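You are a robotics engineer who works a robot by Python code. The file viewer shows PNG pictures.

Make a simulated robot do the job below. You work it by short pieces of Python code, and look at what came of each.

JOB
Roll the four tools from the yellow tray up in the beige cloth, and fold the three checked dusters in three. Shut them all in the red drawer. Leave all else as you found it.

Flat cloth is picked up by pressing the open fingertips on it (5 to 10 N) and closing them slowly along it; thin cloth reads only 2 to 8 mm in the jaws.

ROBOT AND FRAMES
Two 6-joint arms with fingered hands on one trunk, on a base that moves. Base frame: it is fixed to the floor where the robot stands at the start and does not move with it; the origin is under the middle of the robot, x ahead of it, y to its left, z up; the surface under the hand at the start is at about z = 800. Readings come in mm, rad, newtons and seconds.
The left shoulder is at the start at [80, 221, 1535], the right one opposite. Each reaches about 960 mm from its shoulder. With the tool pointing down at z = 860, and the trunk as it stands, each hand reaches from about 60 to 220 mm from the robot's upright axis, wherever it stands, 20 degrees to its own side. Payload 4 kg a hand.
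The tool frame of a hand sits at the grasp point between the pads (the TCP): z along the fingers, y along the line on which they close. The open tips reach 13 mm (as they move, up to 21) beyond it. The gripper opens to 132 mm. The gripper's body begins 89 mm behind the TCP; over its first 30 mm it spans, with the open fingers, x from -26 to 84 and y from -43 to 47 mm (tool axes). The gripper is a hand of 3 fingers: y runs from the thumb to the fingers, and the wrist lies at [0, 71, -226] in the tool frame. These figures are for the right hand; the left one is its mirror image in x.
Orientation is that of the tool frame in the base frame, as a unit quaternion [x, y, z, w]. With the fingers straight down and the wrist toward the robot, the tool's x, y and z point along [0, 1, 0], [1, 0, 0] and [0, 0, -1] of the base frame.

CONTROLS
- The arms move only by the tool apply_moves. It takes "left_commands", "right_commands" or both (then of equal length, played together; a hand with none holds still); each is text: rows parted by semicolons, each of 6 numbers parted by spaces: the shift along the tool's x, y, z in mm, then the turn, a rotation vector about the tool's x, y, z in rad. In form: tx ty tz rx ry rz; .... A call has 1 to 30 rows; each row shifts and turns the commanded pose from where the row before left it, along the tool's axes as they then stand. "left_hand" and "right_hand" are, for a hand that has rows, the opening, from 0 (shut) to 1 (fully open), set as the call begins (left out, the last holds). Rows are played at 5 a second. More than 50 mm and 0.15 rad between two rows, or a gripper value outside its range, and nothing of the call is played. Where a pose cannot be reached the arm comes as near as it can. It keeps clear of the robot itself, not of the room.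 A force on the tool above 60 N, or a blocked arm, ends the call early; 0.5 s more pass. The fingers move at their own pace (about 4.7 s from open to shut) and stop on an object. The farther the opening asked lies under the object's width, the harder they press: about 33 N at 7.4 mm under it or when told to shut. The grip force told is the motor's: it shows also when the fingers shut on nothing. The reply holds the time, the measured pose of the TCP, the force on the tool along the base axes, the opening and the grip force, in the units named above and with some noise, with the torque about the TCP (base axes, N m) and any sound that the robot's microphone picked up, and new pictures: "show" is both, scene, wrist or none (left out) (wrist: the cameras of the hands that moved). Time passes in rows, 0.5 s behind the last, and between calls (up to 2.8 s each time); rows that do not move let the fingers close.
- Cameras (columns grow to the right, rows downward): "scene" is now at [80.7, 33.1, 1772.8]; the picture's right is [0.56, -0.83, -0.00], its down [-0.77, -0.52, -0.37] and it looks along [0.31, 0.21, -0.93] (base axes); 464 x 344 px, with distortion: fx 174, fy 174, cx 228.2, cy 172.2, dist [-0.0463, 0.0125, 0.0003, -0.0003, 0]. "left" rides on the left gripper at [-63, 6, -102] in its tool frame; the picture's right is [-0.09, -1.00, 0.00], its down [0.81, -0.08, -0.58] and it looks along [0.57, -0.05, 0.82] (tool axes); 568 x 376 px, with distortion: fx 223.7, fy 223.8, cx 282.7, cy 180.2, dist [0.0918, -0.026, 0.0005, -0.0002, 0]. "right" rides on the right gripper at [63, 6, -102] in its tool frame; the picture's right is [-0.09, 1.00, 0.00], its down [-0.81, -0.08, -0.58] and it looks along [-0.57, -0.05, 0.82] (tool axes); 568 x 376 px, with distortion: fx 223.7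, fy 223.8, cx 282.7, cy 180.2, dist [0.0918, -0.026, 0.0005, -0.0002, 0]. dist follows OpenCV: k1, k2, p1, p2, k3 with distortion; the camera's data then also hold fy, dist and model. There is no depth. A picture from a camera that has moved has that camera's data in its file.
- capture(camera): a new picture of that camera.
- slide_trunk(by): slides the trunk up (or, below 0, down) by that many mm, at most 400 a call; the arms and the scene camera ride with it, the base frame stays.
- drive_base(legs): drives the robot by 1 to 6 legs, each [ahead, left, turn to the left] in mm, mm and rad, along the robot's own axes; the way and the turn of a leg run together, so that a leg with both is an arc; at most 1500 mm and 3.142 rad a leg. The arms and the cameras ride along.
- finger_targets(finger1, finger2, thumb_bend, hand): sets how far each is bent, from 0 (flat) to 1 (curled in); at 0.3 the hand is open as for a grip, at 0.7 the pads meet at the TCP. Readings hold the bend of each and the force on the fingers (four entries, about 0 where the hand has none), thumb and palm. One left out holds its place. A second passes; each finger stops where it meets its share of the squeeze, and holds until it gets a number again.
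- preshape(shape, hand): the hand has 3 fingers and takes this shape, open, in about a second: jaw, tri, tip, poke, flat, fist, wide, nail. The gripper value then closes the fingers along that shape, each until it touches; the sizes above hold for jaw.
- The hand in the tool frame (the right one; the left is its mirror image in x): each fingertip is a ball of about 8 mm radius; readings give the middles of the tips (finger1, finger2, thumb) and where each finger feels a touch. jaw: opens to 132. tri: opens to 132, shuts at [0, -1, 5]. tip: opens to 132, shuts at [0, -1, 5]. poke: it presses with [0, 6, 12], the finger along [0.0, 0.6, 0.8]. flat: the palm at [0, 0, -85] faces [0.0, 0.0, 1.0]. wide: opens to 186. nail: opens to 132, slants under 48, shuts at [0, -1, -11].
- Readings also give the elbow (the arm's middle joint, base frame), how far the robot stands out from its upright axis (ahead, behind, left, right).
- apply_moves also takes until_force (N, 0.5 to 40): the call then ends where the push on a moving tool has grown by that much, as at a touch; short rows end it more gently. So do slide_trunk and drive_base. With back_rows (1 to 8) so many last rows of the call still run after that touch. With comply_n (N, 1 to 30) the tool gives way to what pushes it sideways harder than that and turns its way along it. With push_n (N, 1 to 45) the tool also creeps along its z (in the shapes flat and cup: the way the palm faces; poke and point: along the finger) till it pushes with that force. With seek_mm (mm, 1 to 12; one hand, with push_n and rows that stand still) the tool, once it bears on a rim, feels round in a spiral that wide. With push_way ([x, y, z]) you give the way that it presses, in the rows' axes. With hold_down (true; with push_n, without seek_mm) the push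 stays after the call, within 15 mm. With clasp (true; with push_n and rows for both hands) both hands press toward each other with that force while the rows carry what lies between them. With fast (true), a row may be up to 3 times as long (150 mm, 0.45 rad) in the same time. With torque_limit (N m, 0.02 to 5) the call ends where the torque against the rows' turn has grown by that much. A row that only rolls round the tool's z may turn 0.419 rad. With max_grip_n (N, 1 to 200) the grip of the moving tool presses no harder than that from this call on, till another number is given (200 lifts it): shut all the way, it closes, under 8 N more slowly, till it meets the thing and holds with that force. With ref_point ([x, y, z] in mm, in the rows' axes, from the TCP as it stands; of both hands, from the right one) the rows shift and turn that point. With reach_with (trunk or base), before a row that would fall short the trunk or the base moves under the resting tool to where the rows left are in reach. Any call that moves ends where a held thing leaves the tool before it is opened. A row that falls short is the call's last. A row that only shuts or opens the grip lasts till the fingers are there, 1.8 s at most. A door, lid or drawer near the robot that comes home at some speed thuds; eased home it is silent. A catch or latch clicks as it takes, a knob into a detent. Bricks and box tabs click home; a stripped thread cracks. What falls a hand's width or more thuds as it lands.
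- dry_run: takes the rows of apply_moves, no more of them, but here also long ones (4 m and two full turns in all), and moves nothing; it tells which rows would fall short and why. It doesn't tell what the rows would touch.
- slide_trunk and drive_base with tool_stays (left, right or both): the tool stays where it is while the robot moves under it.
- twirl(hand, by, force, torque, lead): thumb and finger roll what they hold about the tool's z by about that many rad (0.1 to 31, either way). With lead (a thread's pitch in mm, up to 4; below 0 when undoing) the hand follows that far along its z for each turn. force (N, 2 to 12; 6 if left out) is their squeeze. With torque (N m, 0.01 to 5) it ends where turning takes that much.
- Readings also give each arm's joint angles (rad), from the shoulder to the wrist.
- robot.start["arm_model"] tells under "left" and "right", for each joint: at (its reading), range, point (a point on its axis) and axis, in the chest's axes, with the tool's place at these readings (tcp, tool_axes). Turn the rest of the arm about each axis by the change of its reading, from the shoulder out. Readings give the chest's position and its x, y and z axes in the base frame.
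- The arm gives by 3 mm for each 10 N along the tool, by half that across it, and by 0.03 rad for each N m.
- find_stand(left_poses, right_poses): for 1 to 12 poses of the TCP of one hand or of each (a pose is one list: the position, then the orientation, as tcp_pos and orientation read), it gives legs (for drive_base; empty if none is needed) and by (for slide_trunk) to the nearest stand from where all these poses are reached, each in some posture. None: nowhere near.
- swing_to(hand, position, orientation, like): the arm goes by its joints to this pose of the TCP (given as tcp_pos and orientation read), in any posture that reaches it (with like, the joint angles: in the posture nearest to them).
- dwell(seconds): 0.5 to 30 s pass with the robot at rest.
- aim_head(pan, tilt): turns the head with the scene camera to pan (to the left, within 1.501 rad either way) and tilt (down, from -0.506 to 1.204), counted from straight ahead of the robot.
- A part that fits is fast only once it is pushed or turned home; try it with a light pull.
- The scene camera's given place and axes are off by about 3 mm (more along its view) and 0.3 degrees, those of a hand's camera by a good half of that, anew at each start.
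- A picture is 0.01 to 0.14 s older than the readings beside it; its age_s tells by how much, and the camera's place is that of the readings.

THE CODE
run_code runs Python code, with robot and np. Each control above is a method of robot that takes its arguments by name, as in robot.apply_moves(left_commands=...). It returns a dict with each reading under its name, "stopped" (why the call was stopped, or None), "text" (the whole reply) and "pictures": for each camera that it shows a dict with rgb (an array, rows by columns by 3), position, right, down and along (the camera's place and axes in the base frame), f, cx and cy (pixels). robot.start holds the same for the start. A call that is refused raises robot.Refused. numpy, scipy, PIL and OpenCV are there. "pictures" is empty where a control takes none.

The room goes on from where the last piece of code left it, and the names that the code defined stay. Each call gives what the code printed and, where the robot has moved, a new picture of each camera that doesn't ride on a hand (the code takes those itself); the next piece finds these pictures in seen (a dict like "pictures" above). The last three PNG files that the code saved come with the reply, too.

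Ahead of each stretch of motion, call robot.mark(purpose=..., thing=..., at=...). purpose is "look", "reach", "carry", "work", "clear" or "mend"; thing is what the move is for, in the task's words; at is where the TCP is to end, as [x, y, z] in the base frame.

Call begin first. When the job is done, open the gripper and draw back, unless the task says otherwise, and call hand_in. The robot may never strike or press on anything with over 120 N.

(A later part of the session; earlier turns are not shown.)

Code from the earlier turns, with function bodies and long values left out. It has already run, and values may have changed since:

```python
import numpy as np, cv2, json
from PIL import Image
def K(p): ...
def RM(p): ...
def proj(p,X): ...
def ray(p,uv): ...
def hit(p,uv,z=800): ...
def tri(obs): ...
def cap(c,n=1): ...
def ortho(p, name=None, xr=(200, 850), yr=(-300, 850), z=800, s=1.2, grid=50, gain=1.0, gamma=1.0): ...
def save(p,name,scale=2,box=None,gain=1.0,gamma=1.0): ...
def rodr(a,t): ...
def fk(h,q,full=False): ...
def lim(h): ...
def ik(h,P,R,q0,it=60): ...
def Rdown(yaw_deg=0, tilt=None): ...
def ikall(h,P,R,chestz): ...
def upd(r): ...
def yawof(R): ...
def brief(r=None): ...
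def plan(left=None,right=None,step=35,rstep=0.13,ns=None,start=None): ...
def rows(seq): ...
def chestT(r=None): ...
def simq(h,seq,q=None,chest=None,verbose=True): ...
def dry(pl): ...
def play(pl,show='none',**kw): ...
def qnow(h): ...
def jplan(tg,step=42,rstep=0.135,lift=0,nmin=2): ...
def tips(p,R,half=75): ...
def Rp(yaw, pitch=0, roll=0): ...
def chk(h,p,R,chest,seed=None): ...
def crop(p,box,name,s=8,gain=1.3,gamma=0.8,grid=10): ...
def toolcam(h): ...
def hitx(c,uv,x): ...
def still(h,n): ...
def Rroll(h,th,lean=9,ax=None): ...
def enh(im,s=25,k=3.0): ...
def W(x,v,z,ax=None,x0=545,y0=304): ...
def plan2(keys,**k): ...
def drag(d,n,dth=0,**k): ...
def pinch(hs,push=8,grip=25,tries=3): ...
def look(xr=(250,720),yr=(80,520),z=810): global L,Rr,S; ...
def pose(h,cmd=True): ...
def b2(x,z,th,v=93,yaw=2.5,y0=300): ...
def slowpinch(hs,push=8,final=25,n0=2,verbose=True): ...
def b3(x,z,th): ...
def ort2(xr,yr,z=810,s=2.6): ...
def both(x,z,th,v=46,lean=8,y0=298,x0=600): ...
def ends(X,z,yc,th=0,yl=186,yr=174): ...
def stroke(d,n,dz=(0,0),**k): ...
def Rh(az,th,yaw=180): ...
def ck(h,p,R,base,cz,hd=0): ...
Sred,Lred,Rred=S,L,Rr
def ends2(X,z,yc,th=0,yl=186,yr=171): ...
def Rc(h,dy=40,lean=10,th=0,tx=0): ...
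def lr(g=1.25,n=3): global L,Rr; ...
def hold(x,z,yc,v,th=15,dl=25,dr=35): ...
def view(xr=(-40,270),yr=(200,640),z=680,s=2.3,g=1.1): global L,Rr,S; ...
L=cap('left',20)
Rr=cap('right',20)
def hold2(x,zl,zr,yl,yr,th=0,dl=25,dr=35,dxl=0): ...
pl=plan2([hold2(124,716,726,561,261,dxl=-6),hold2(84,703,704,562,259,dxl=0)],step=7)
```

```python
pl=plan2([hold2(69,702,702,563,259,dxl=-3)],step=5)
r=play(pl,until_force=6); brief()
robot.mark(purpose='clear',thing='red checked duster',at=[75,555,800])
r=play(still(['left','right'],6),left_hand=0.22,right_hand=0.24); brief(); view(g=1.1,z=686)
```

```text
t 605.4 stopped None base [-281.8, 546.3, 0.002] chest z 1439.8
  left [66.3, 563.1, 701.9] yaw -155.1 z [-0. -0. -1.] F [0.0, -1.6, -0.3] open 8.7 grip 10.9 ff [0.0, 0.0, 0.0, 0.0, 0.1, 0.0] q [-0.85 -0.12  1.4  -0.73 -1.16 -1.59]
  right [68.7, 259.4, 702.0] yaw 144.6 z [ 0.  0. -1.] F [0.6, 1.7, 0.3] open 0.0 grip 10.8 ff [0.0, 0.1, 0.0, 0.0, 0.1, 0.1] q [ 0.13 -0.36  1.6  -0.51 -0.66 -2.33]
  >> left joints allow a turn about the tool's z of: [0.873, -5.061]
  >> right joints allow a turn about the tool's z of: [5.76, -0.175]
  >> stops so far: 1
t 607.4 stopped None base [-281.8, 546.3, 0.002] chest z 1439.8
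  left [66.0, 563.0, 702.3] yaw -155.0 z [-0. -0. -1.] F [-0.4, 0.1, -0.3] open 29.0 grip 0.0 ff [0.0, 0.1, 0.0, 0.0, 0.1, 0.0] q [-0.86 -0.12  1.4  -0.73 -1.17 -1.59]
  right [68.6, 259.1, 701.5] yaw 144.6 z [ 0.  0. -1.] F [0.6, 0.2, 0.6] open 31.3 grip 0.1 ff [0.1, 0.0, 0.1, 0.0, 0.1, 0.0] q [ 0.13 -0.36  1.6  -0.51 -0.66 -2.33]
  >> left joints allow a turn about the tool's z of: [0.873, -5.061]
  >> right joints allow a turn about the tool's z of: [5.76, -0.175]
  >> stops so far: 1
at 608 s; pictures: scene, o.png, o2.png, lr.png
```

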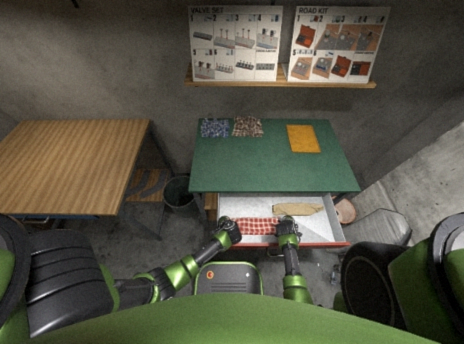

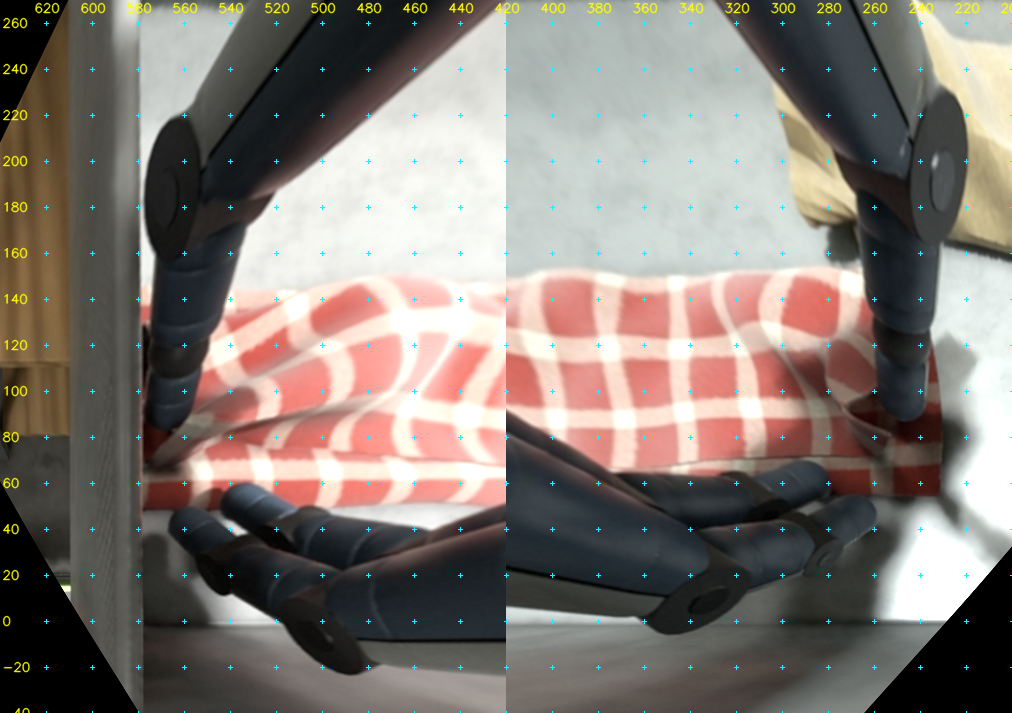

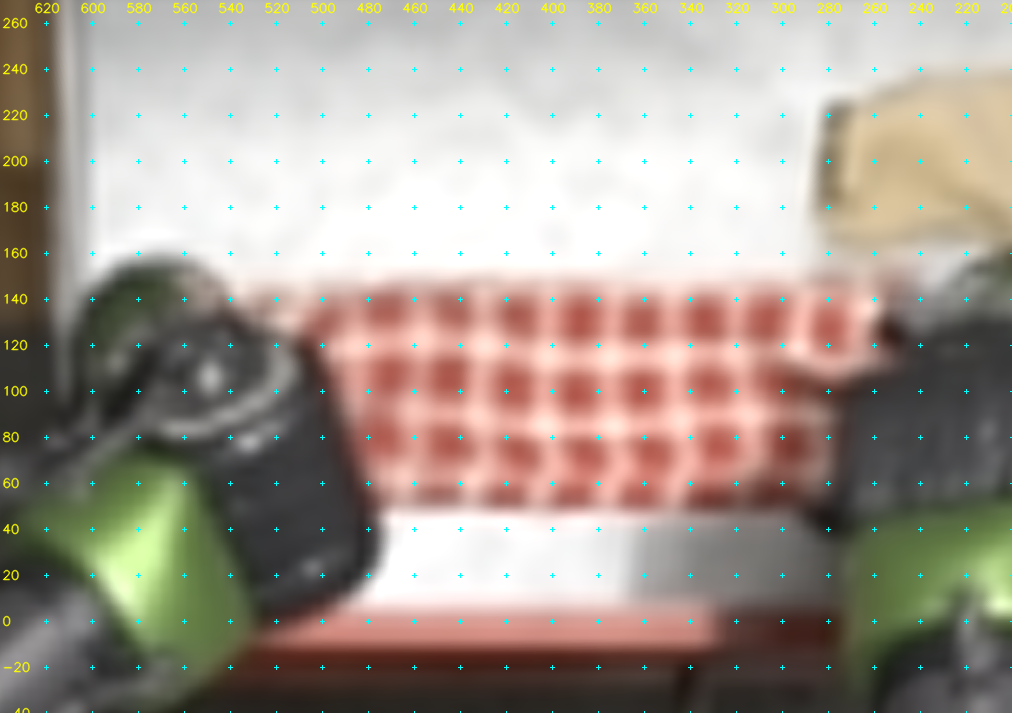

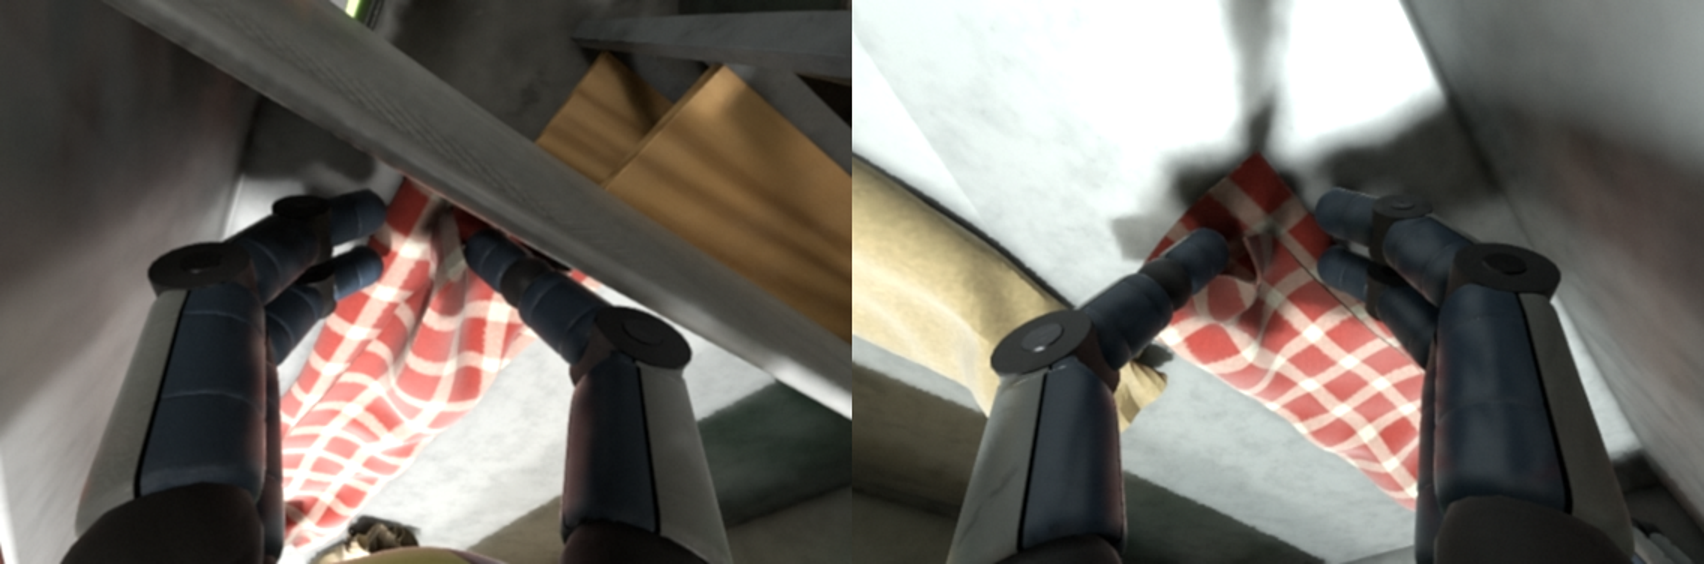

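```python
pl=plan2([hold2(72,740,740,560,259,dxl=-3),hold2(100,860,860,545,262)],step=[14,30])
r=play(pl); brief(); view(g=1.05,z=684)
crop(L,(200,60,420,300),'a.png',s=5,gain=1.1,gamma=1.0,grid=0)
```

```text
t 609.8 stopped None base [-281.8, 546.3, 0.002] chest z 1439.8
  left [99.0, 544.6, 860.4] yaw -155.1 z [ 0.01 -0.   -1.  ] F [-0.8, 0.2, -0.3] open 29.0 grip 0.2 ff [0.0, 0.0, 0.0, 0.0, 0.0, 0.0] q [-0.82 -0.1   1.84 -0.66 -1.5  -1.92]
  right [99.3, 261.7, 859.9] yaw 145.1 z [-0.  0. -1.] F [0.0, 0.0, 0.0] open 31.3 grip 0.0 ff [0.0, 0.1, 0.0, 0.0, 0.1, 0.1] q [ 0.1  -0.37  2.08 -0.36 -1.1  -2.57]
  >> left joints allow a turn about the tool's z of: [0.873, -0.698]
  >> right joints allow a turn about the tool's z of: [1.396, -0.175]
  >> stops so far: 1
at 610 s; pictures: scene, o2.png, lr.png, a.png
```

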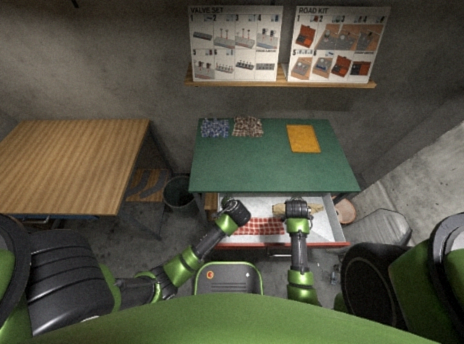

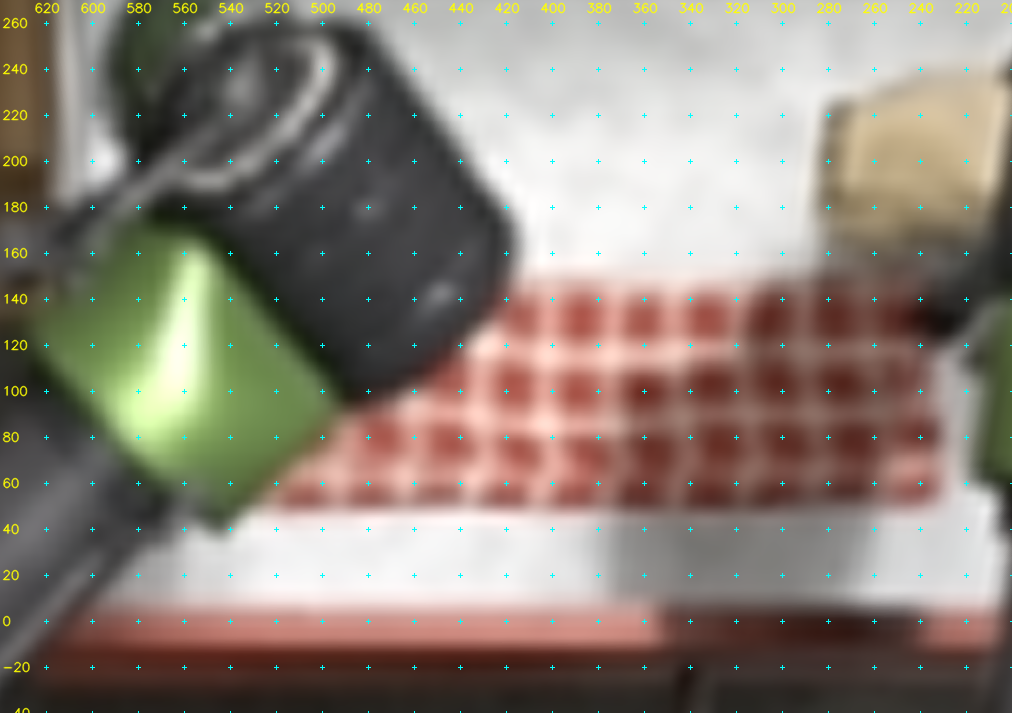

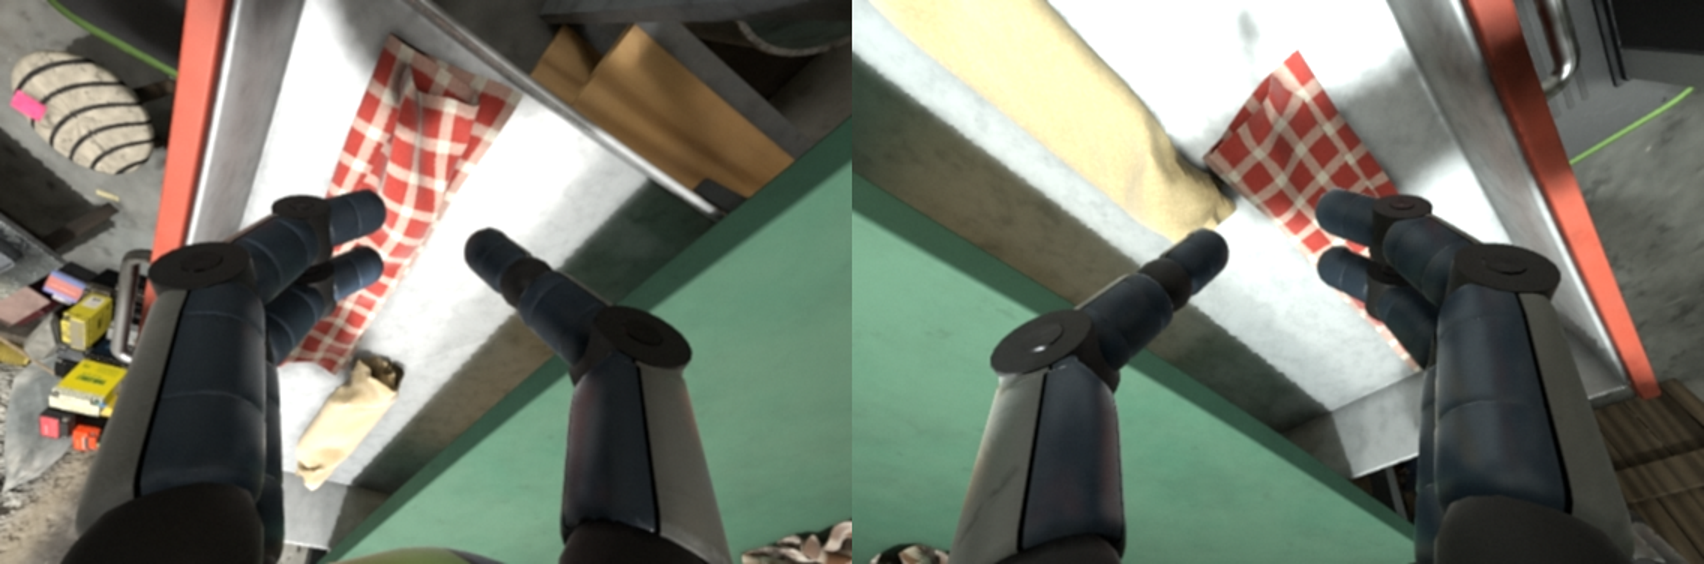

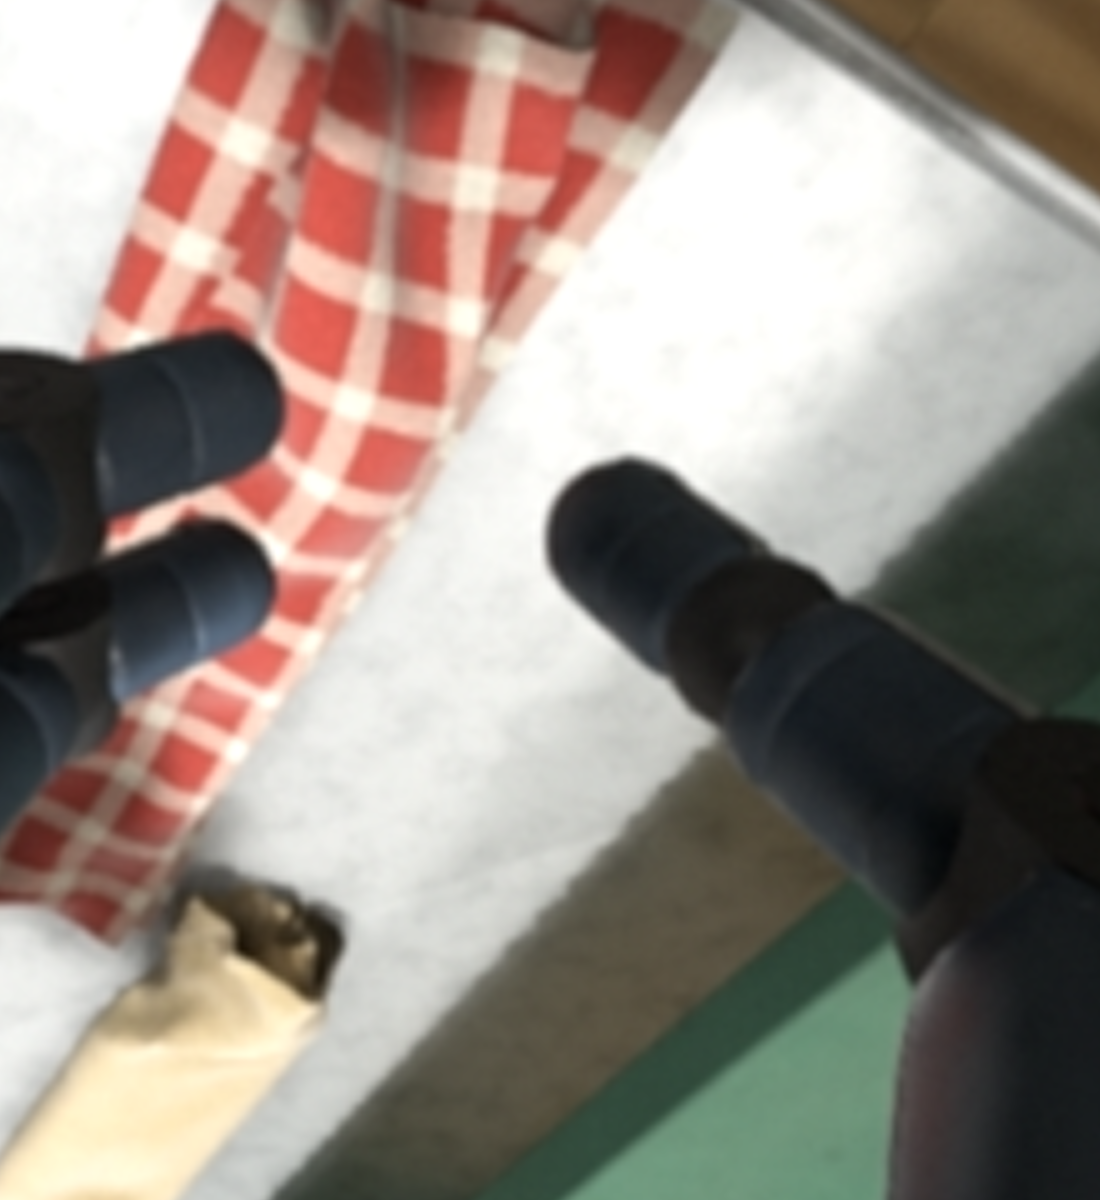

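```python
def map2(xr=(20,190),yr=(210,620),z=684,s=2.8,g=1.15):
    a=ortho(Rr,None,xr=xr,yr=yr,z=z,s=s,grid=20,gain=g); b=ortho(L,None,xr=xr,yr=yr,z=z,s=s,grid=20,gain=g)
    Image.fromarray(np.vstack([b,a])).save('o.png')
map2()
crop(L,(220,10,370,140),'a.png',s=8,gain=1.3,gamma=0.9,grid=0)
crop(Rr,(220,20,380,170),'b.png',s=7,gain=1.2,gamma=0.9,grid=0)
```

```text
at 610 s; pictures: o.png, a.png, b.png
```

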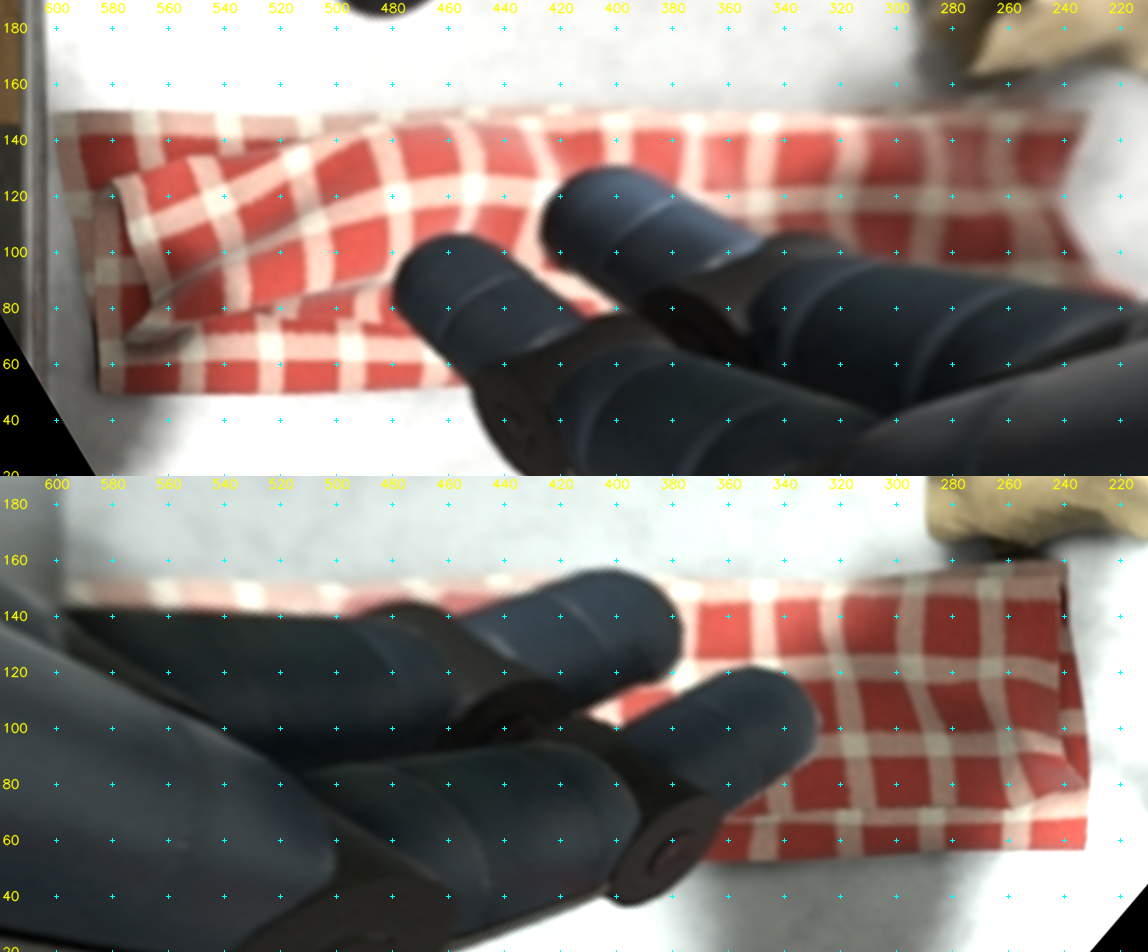

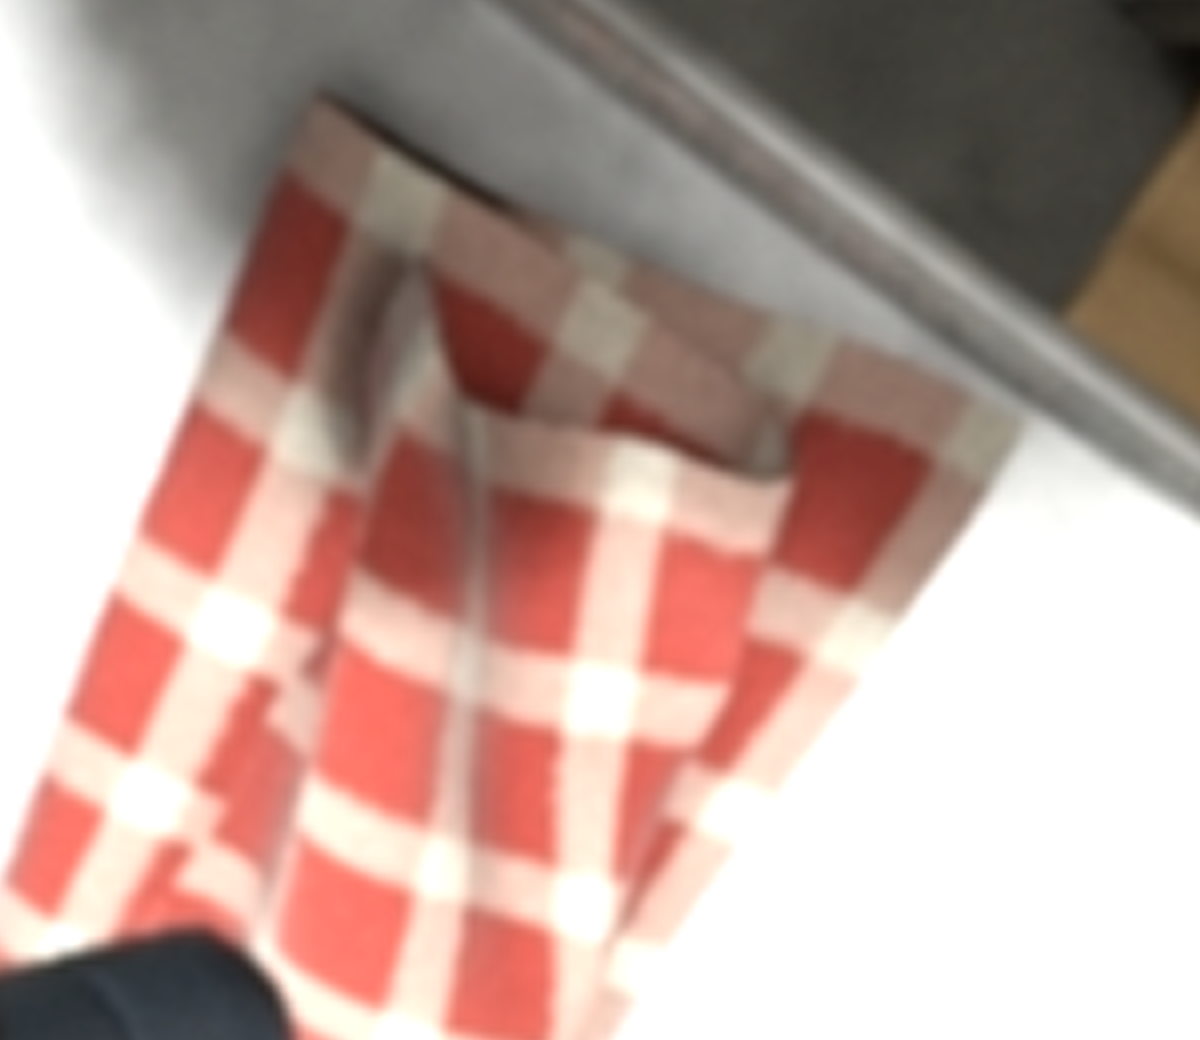

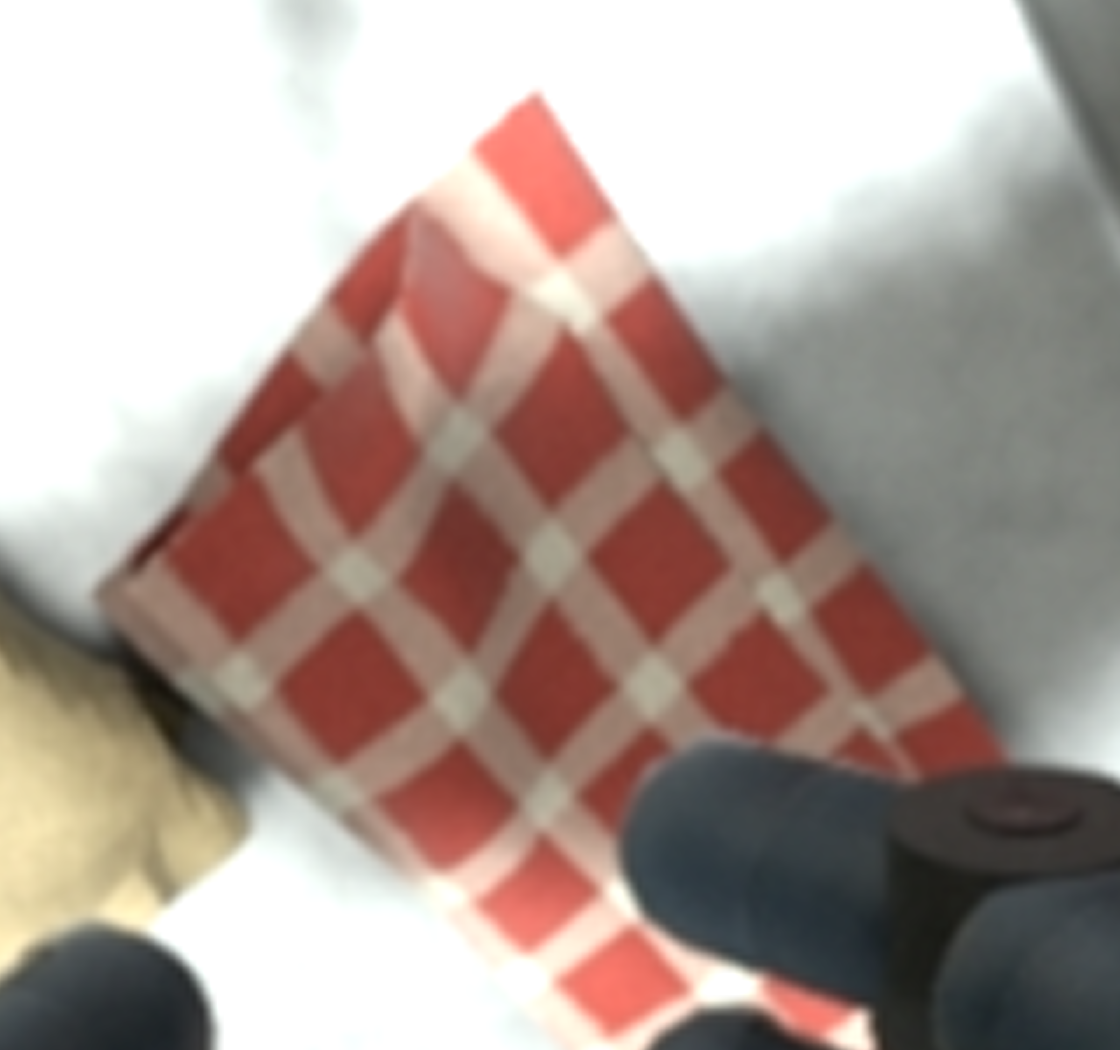

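```python
for cz in (1380,1360):
  for by in (500,450,420):
    print(cz,by,ck('left',[700,510,815],Rc('left'),(-32,by),cz),ck('right',[692,330,815],Rc('right'),(-32,by),cz))
  for bx in (-282,-330):
    for x,z,th in ((200,1060,22),(180,985,5),(160,950,0),(0,835,0),(140,750,0),(70,715,0)):
        k=hold2(x,z,z,560,263,th=th); print('   ',cz,bx,x,z,[ck(h,*k[h],(bx,546),cz) for h in k])
```

```text
1380 500 ok 0.57(j2) ok 0.89(j5)
1380 450 ok 0.74(j2) ok 0.91(j2)
1380 420 ok 0.80(j2) ok 0.86(j2)
    1380 -282 200 1060 ['ok 0.31(j2)', 'ok 0.06(j2)']
    1380 -282 180 985 ['ok 0.24(j4)', 'ok 0.24(j2)']
    1380 -282 160 950 ['ok 0.24(j4)', 'ok 0.29(j2)']
    1380 -282 0 835 ['ok 0.30(j4)', 'ok 0.23(j2)']
    1380 -282 140 750 ['ok 0.69(j4)', 'ok 0.51(j5)']
    1380 -282 70 715 ['ok 0.68(j4)', 'ok 0.56(j5)']
    1380 -330 200 1060 ['ok 0.42(j4)', 'ok 0.20(j2)']
    1380 -330 180 985 ['ok 0.31(j4)', 'ok 0.30(j5)']
    1380 -330 160 950 ['ok 0.29(j4)', 'ok 0.30(j5)']
    1380 -330 0 835 ['ok 0.38(j4)', 'ok 0.30(j2)']
    1380 -330 140 750 ['ok 0.74(j4)', 'ok 0.52(j5)']
    1380 -330 70 715 ['ok 0.74(j4)', 'ok 0.56(j5)']
1360 500 ok 0.69(j2) ok 0.86(j5)
1360 450 ok 0.83(j2) ok 0.94(j4)
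1360 420 ok 0.89(j2) ok 0.93(j4)
    1360 -282 200 1060 ['ok 0.29(j2)', 'ok 0.04(j2)']
    1360 -282 180 985 ['ok 0.20(j4)', 'ok 0.21(j2)']
    1360 -282 160 950 ['ok 0.19(j4)', 'ok 0.25(j2)']
    1360 -282 0 835 ['ok 0.25(j4)', 'ok 0.17(j2)']
    1360 -282 140 750 ['ok 0.64(j4)', 'ok 0.49(j5)']
    1360 -282 70 715 ['ok 0.63(j4)', 'ok 0.53(j5)']
    1360 -330 200 1060 ['ok 0.38(j4)', 'ok 0.18(j2)']
    1360 -330 180 985 ['ok 0.26(j4)', 'ok 0.28(j5)']
    1360 -330 160 950 ['ok 0.25(j4)', 'ok 0.28(j5)']
    1360 -330 0 835 ['ok 0.33(j4)', 'ok 0.25(j2)']
    1360 -330 140 750 ['ok 0.70(j4)', 'ok 0.49(j5)']
    1360 -330 70 715 ['ok 0.70(j4)', 'ok 0.53(j5)']
at 610 s; pictures: none, as the robot has not moved
```

```python
robot.mark(purpose='reach',thing='brown checked duster: its near corners',at=[625,520,905])
pl=plan(left=[([385,566,965],Rc('left',40,8))],right=[([385,358,965],Rc('right',40,8))],step=42)
for h in pl: simq(h,pl[h])
r=play(pl,left_hand=0.45,right_hand=0.45)
r=upd(robot.slide_trunk(by=-60))
r=upd(robot.drive_base(legs=[[200,-12,0],[42,-28,0]])); brief()
look(xr=(600,920),yr=(250,800),z=805)
ort2((640,900),(270,570),z=803,s=2.8)
```

```text
left rows 8 worst err 0.0 min margin 0.51 end q [-0.41  0.53  1.31 -0.56 -1.4  -2.01]
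right rows 8 worst err 0.0 min margin 0.44 end q [-0.1   0.4   1.51 -0.41 -1.33 -2.31]
t 616.7 stopped None base [-42.1, 508.8, 0.007] chest z 1379.9
  left [624.7, 528.2, 904.4] yaw -139.5 z [ 0.09 -0.11 -0.99] F [-0.7, 0.2, -0.8] open 58.6 grip 0.1 ff [0.0, 0.0, 0.0, 0.1, 0.1, 0.0] q [-0.42  0.52  1.33 -0.57 -1.41 -2.01]
  right [625.8, 321.2, 905.7] yaw 140.1 z [ 0.09  0.11 -0.99] F [-0.4, 0.5, 0.0] open 58.9 grip 0.1 ff [0.0, 0.0, 0.1, 0.0, 0.0, 0.0] q [-0.1   0.39  1.53 -0.41 -1.34 -2.31]
  >> stops so far: 1
at 617 s; pictures: scene, lr.png, o2.png, o.png
```

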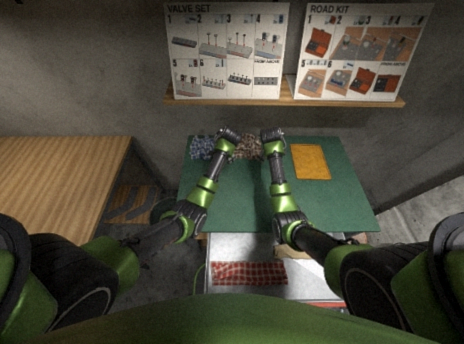

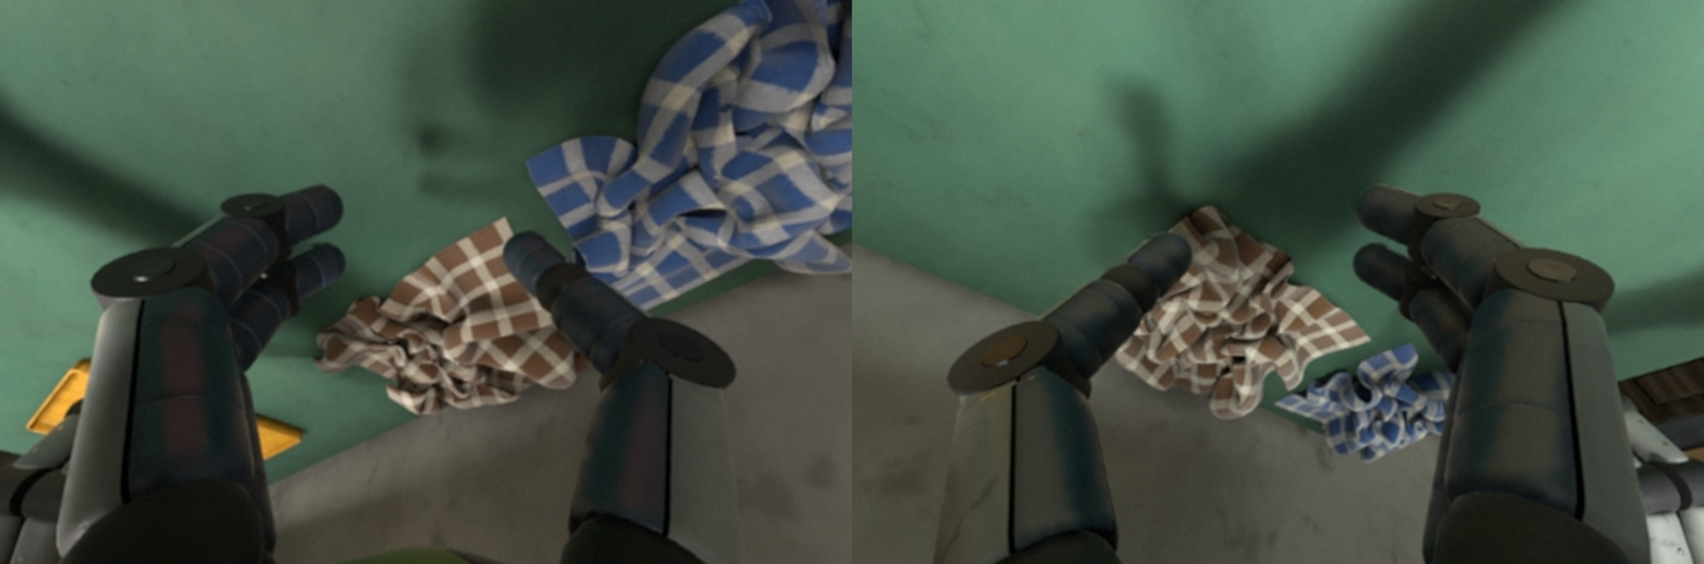

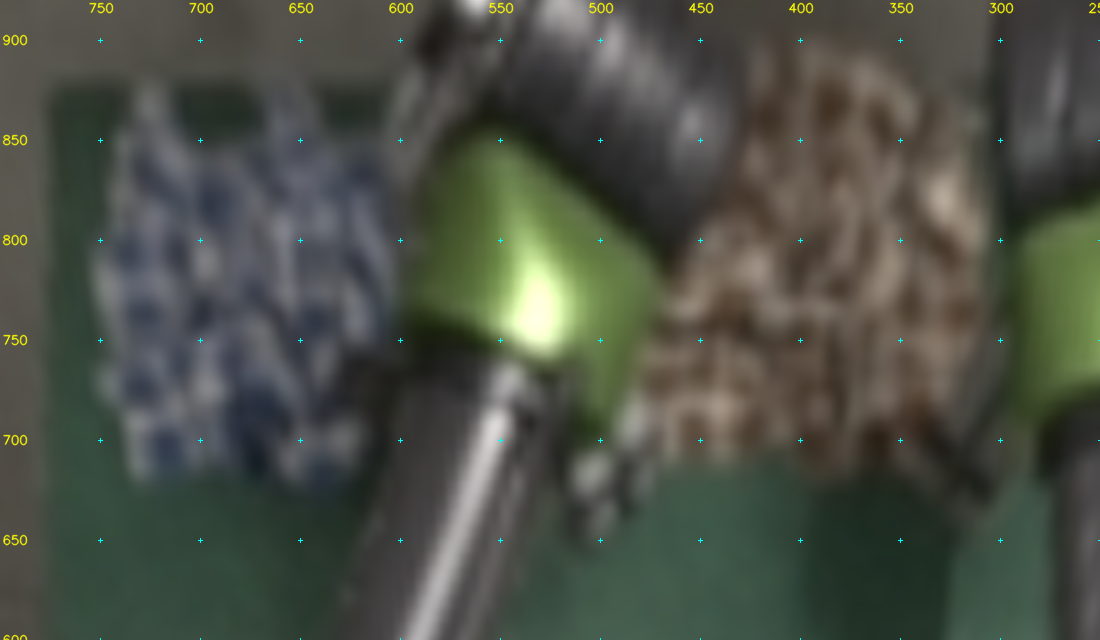

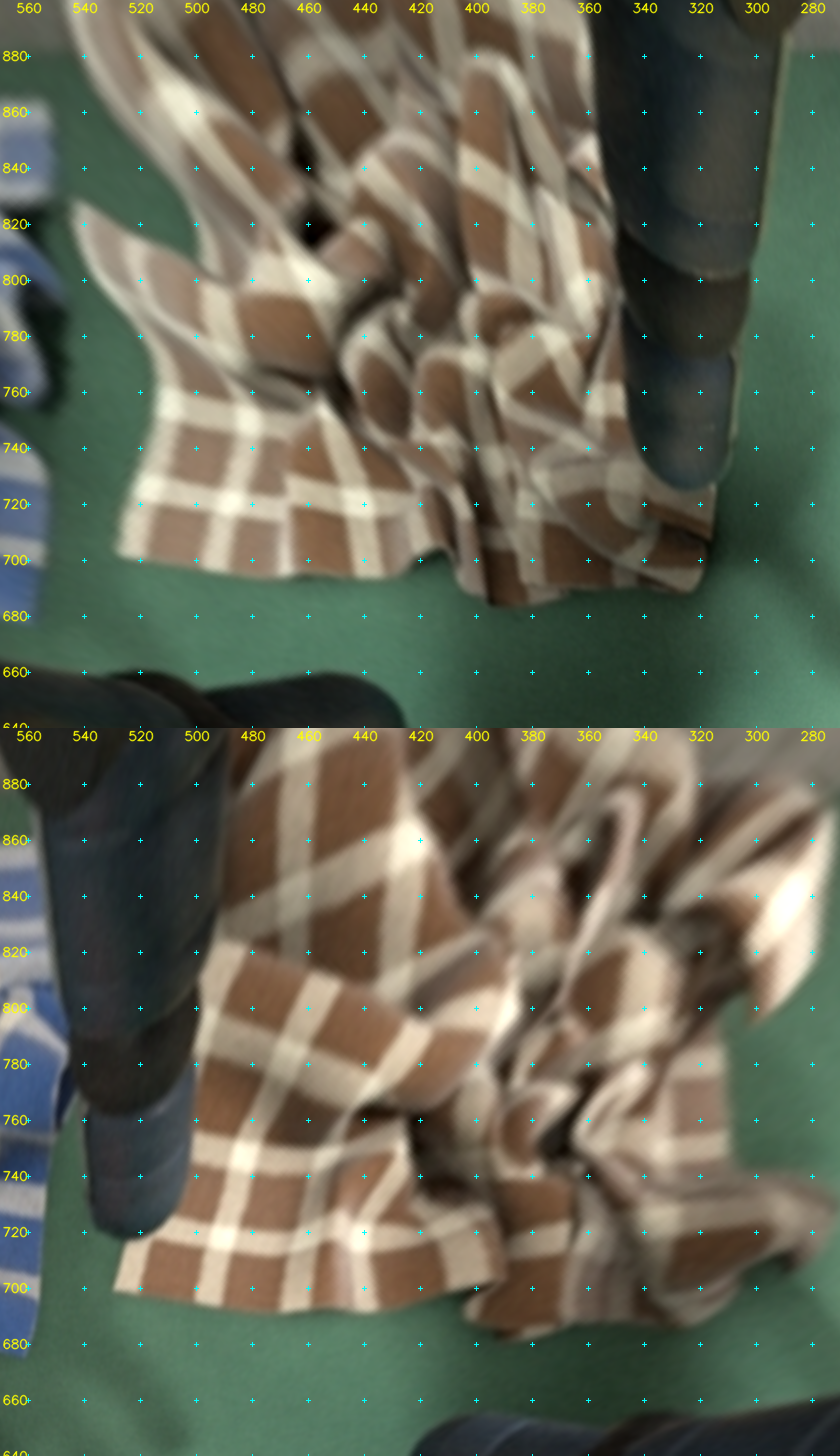

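```python
L=cap('left',20); Rr=cap('right',20)
crop(L,(200,175,300,275),'a.png',s=11,gain=1.7,gamma=0.85,grid=10)
crop(Rr,(190,125,310,235),'b.png',s=10,gain=1.8,gamma=0.85,grid=10)
crop(Rred,(0,160,110,310),'c.png',s=7,gain=1.2,gamma=0.9,grid=10)
Lb0=L
```

```text
at 617 s; pictures: a.png, b.png, c.png
```

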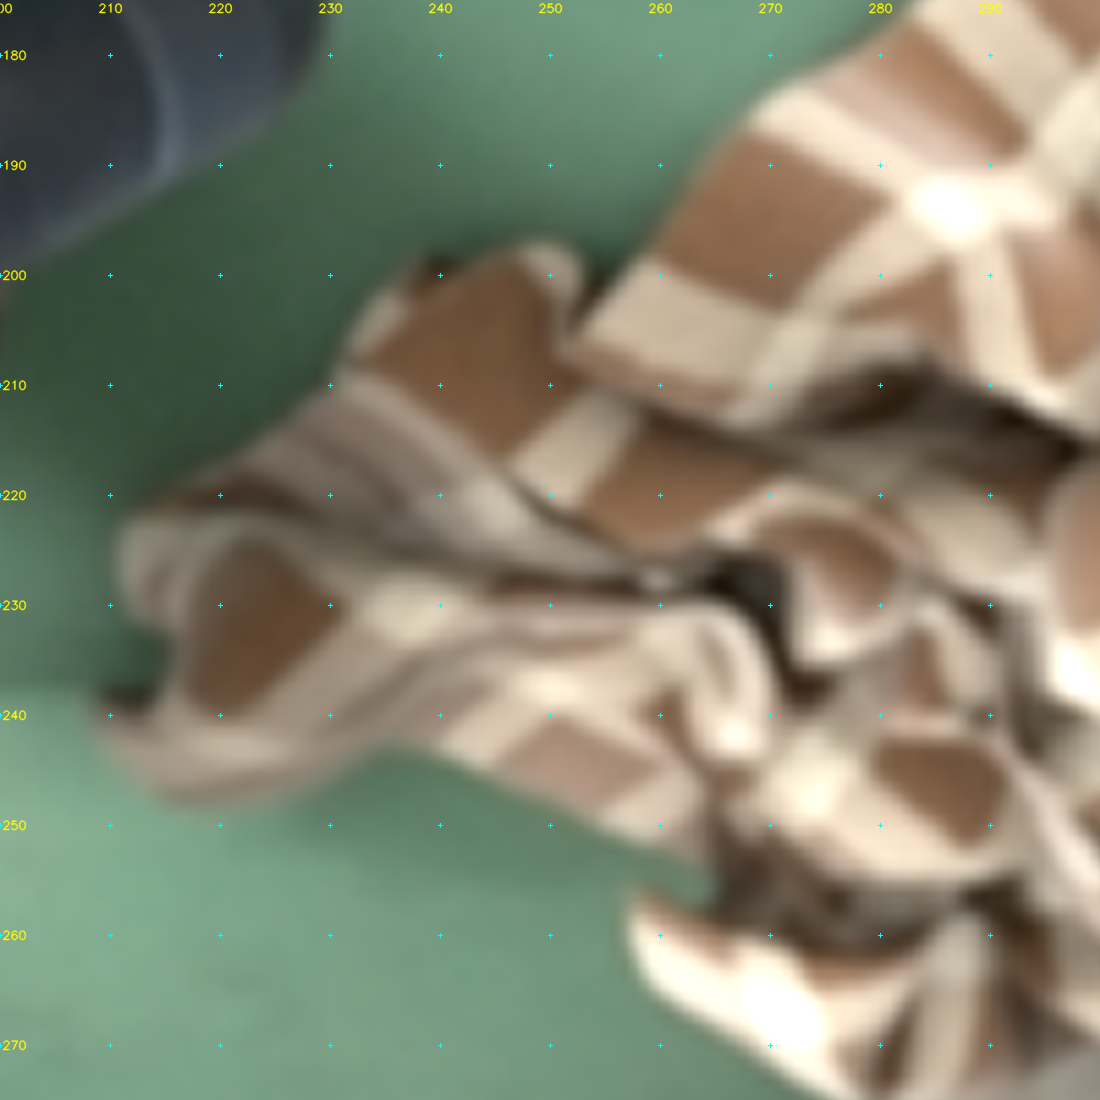

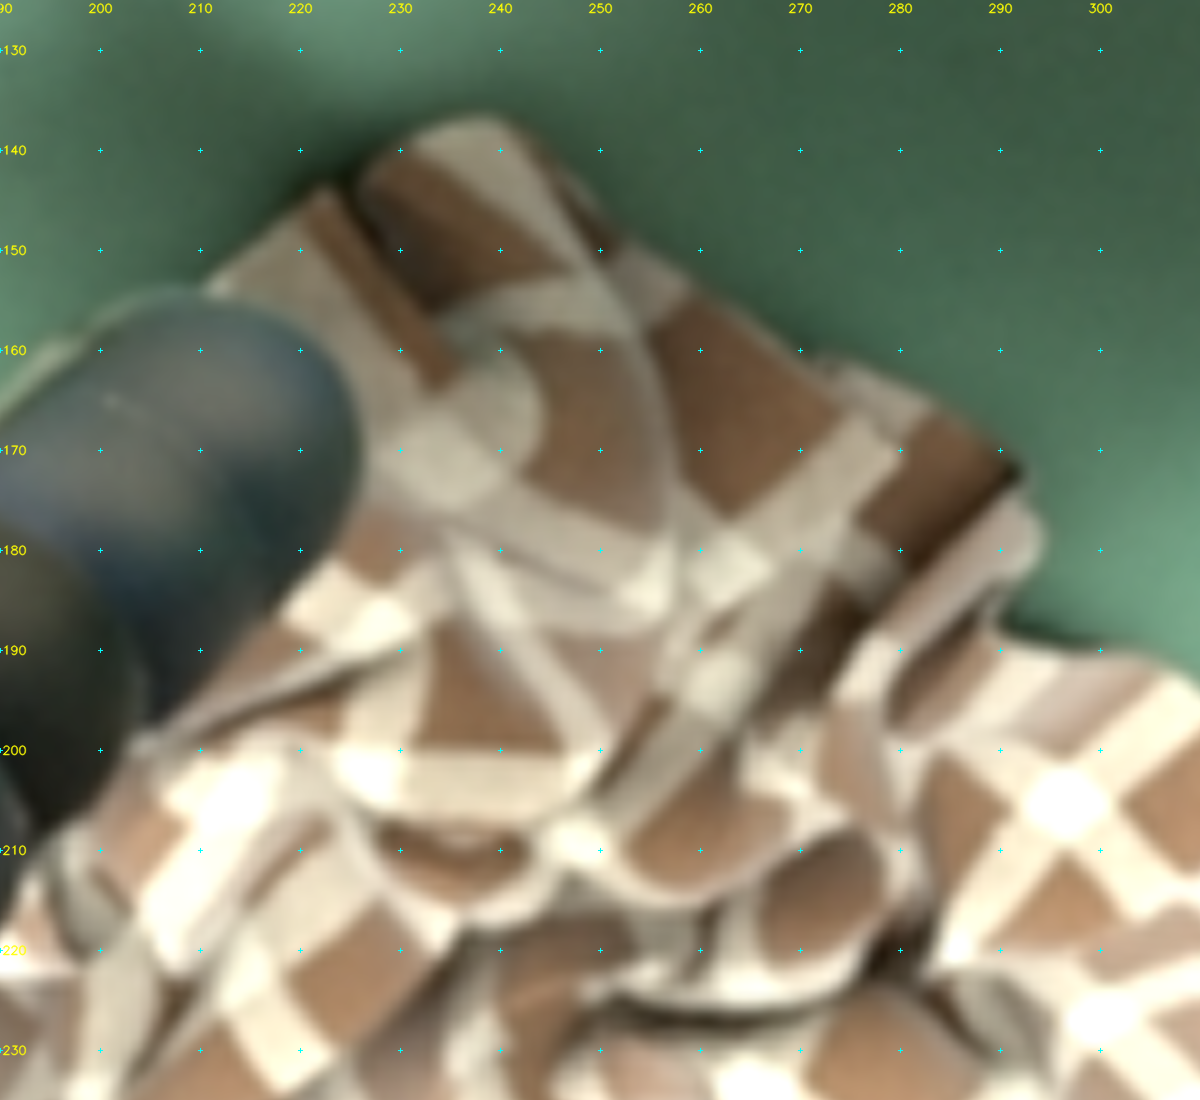

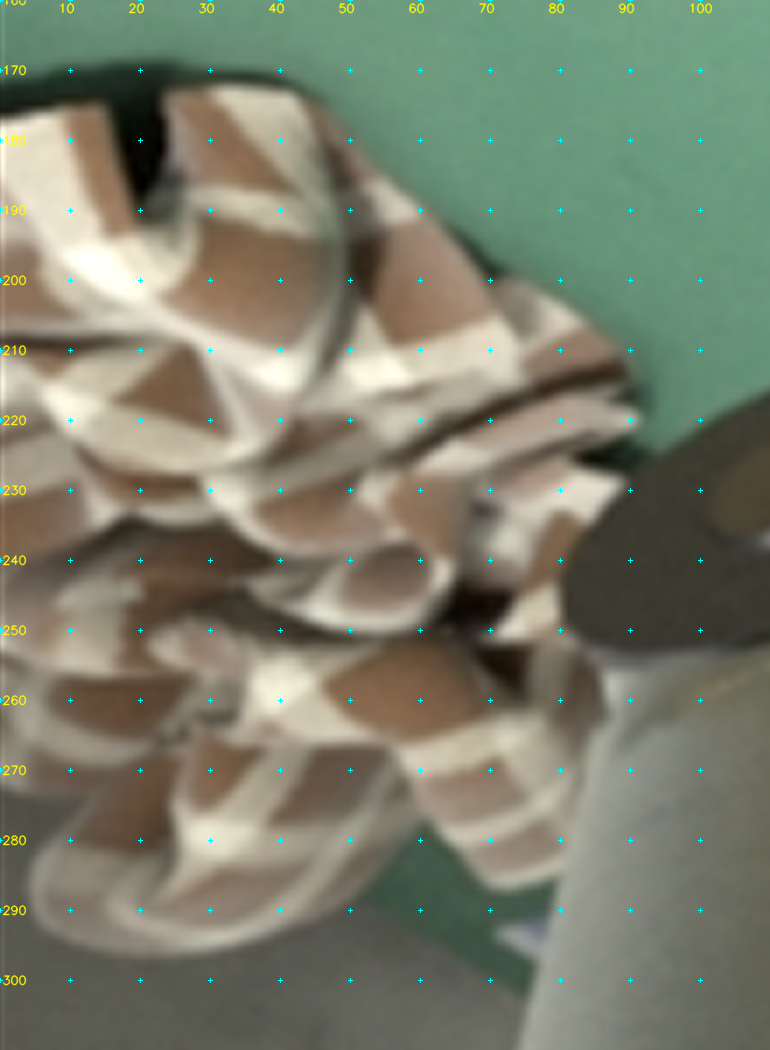

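```python
brief()
L=cap('left',10); Rr=cap('right',10); S=cap('scene',20)
Image.fromarray(np.hstack([np.clip(L['rgb']*1.4,0,255),np.clip(Rr['rgb']*1.4,0,255)]).astype(np.uint8)).resize((1704,564),Image.BICUBIC).save('lr.png')
a=ortho(Rr,None,xr=(650,900),yr=(270,570),z=803,s=2.8,grid=20,gain=1.6,gamma=0.85)
b=ortho(L,None,xr=(650,900),yr=(270,570),z=803,s=2.8,grid=20,gain=1.6,gamma=0.85)
Image.fromarray(np.hstack([b,a])).save('o.png')
Image.fromarray(np.clip(S['rgb']*1.1,0,255).astype(np.uint8)).resize((1392,1032),Image.BICUBIC).save('s.png')
```

```text
t 616.7 stopped None base [-42.1, 508.8, 0.007] chest z 1379.9
  left [624.7, 528.2, 904.4] yaw -139.5 z [ 0.09 -0.11 -0.99] F [-0.7, 0.2, -0.8] open 58.6 grip 0.1 ff [0.0, 0.0, 0.0, 0.1, 0.1, 0.0] q [-0.42  0.52  1.33 -0.57 -1.41 -2.01]
  right [625.8, 321.2, 905.7] yaw 140.1 z [ 0.09  0.11 -0.99] F [-0.4, 0.5, 0.0] open 58.9 grip 0.1 ff [0.0, 0.0, 0.1, 0.0, 0.0, 0.0] q [-0.1   0.39  1.53 -0.41 -1.34 -2.31]
  >> stops so far: 1
at 617 s; pictures: lr.png, o.png, s.png
```

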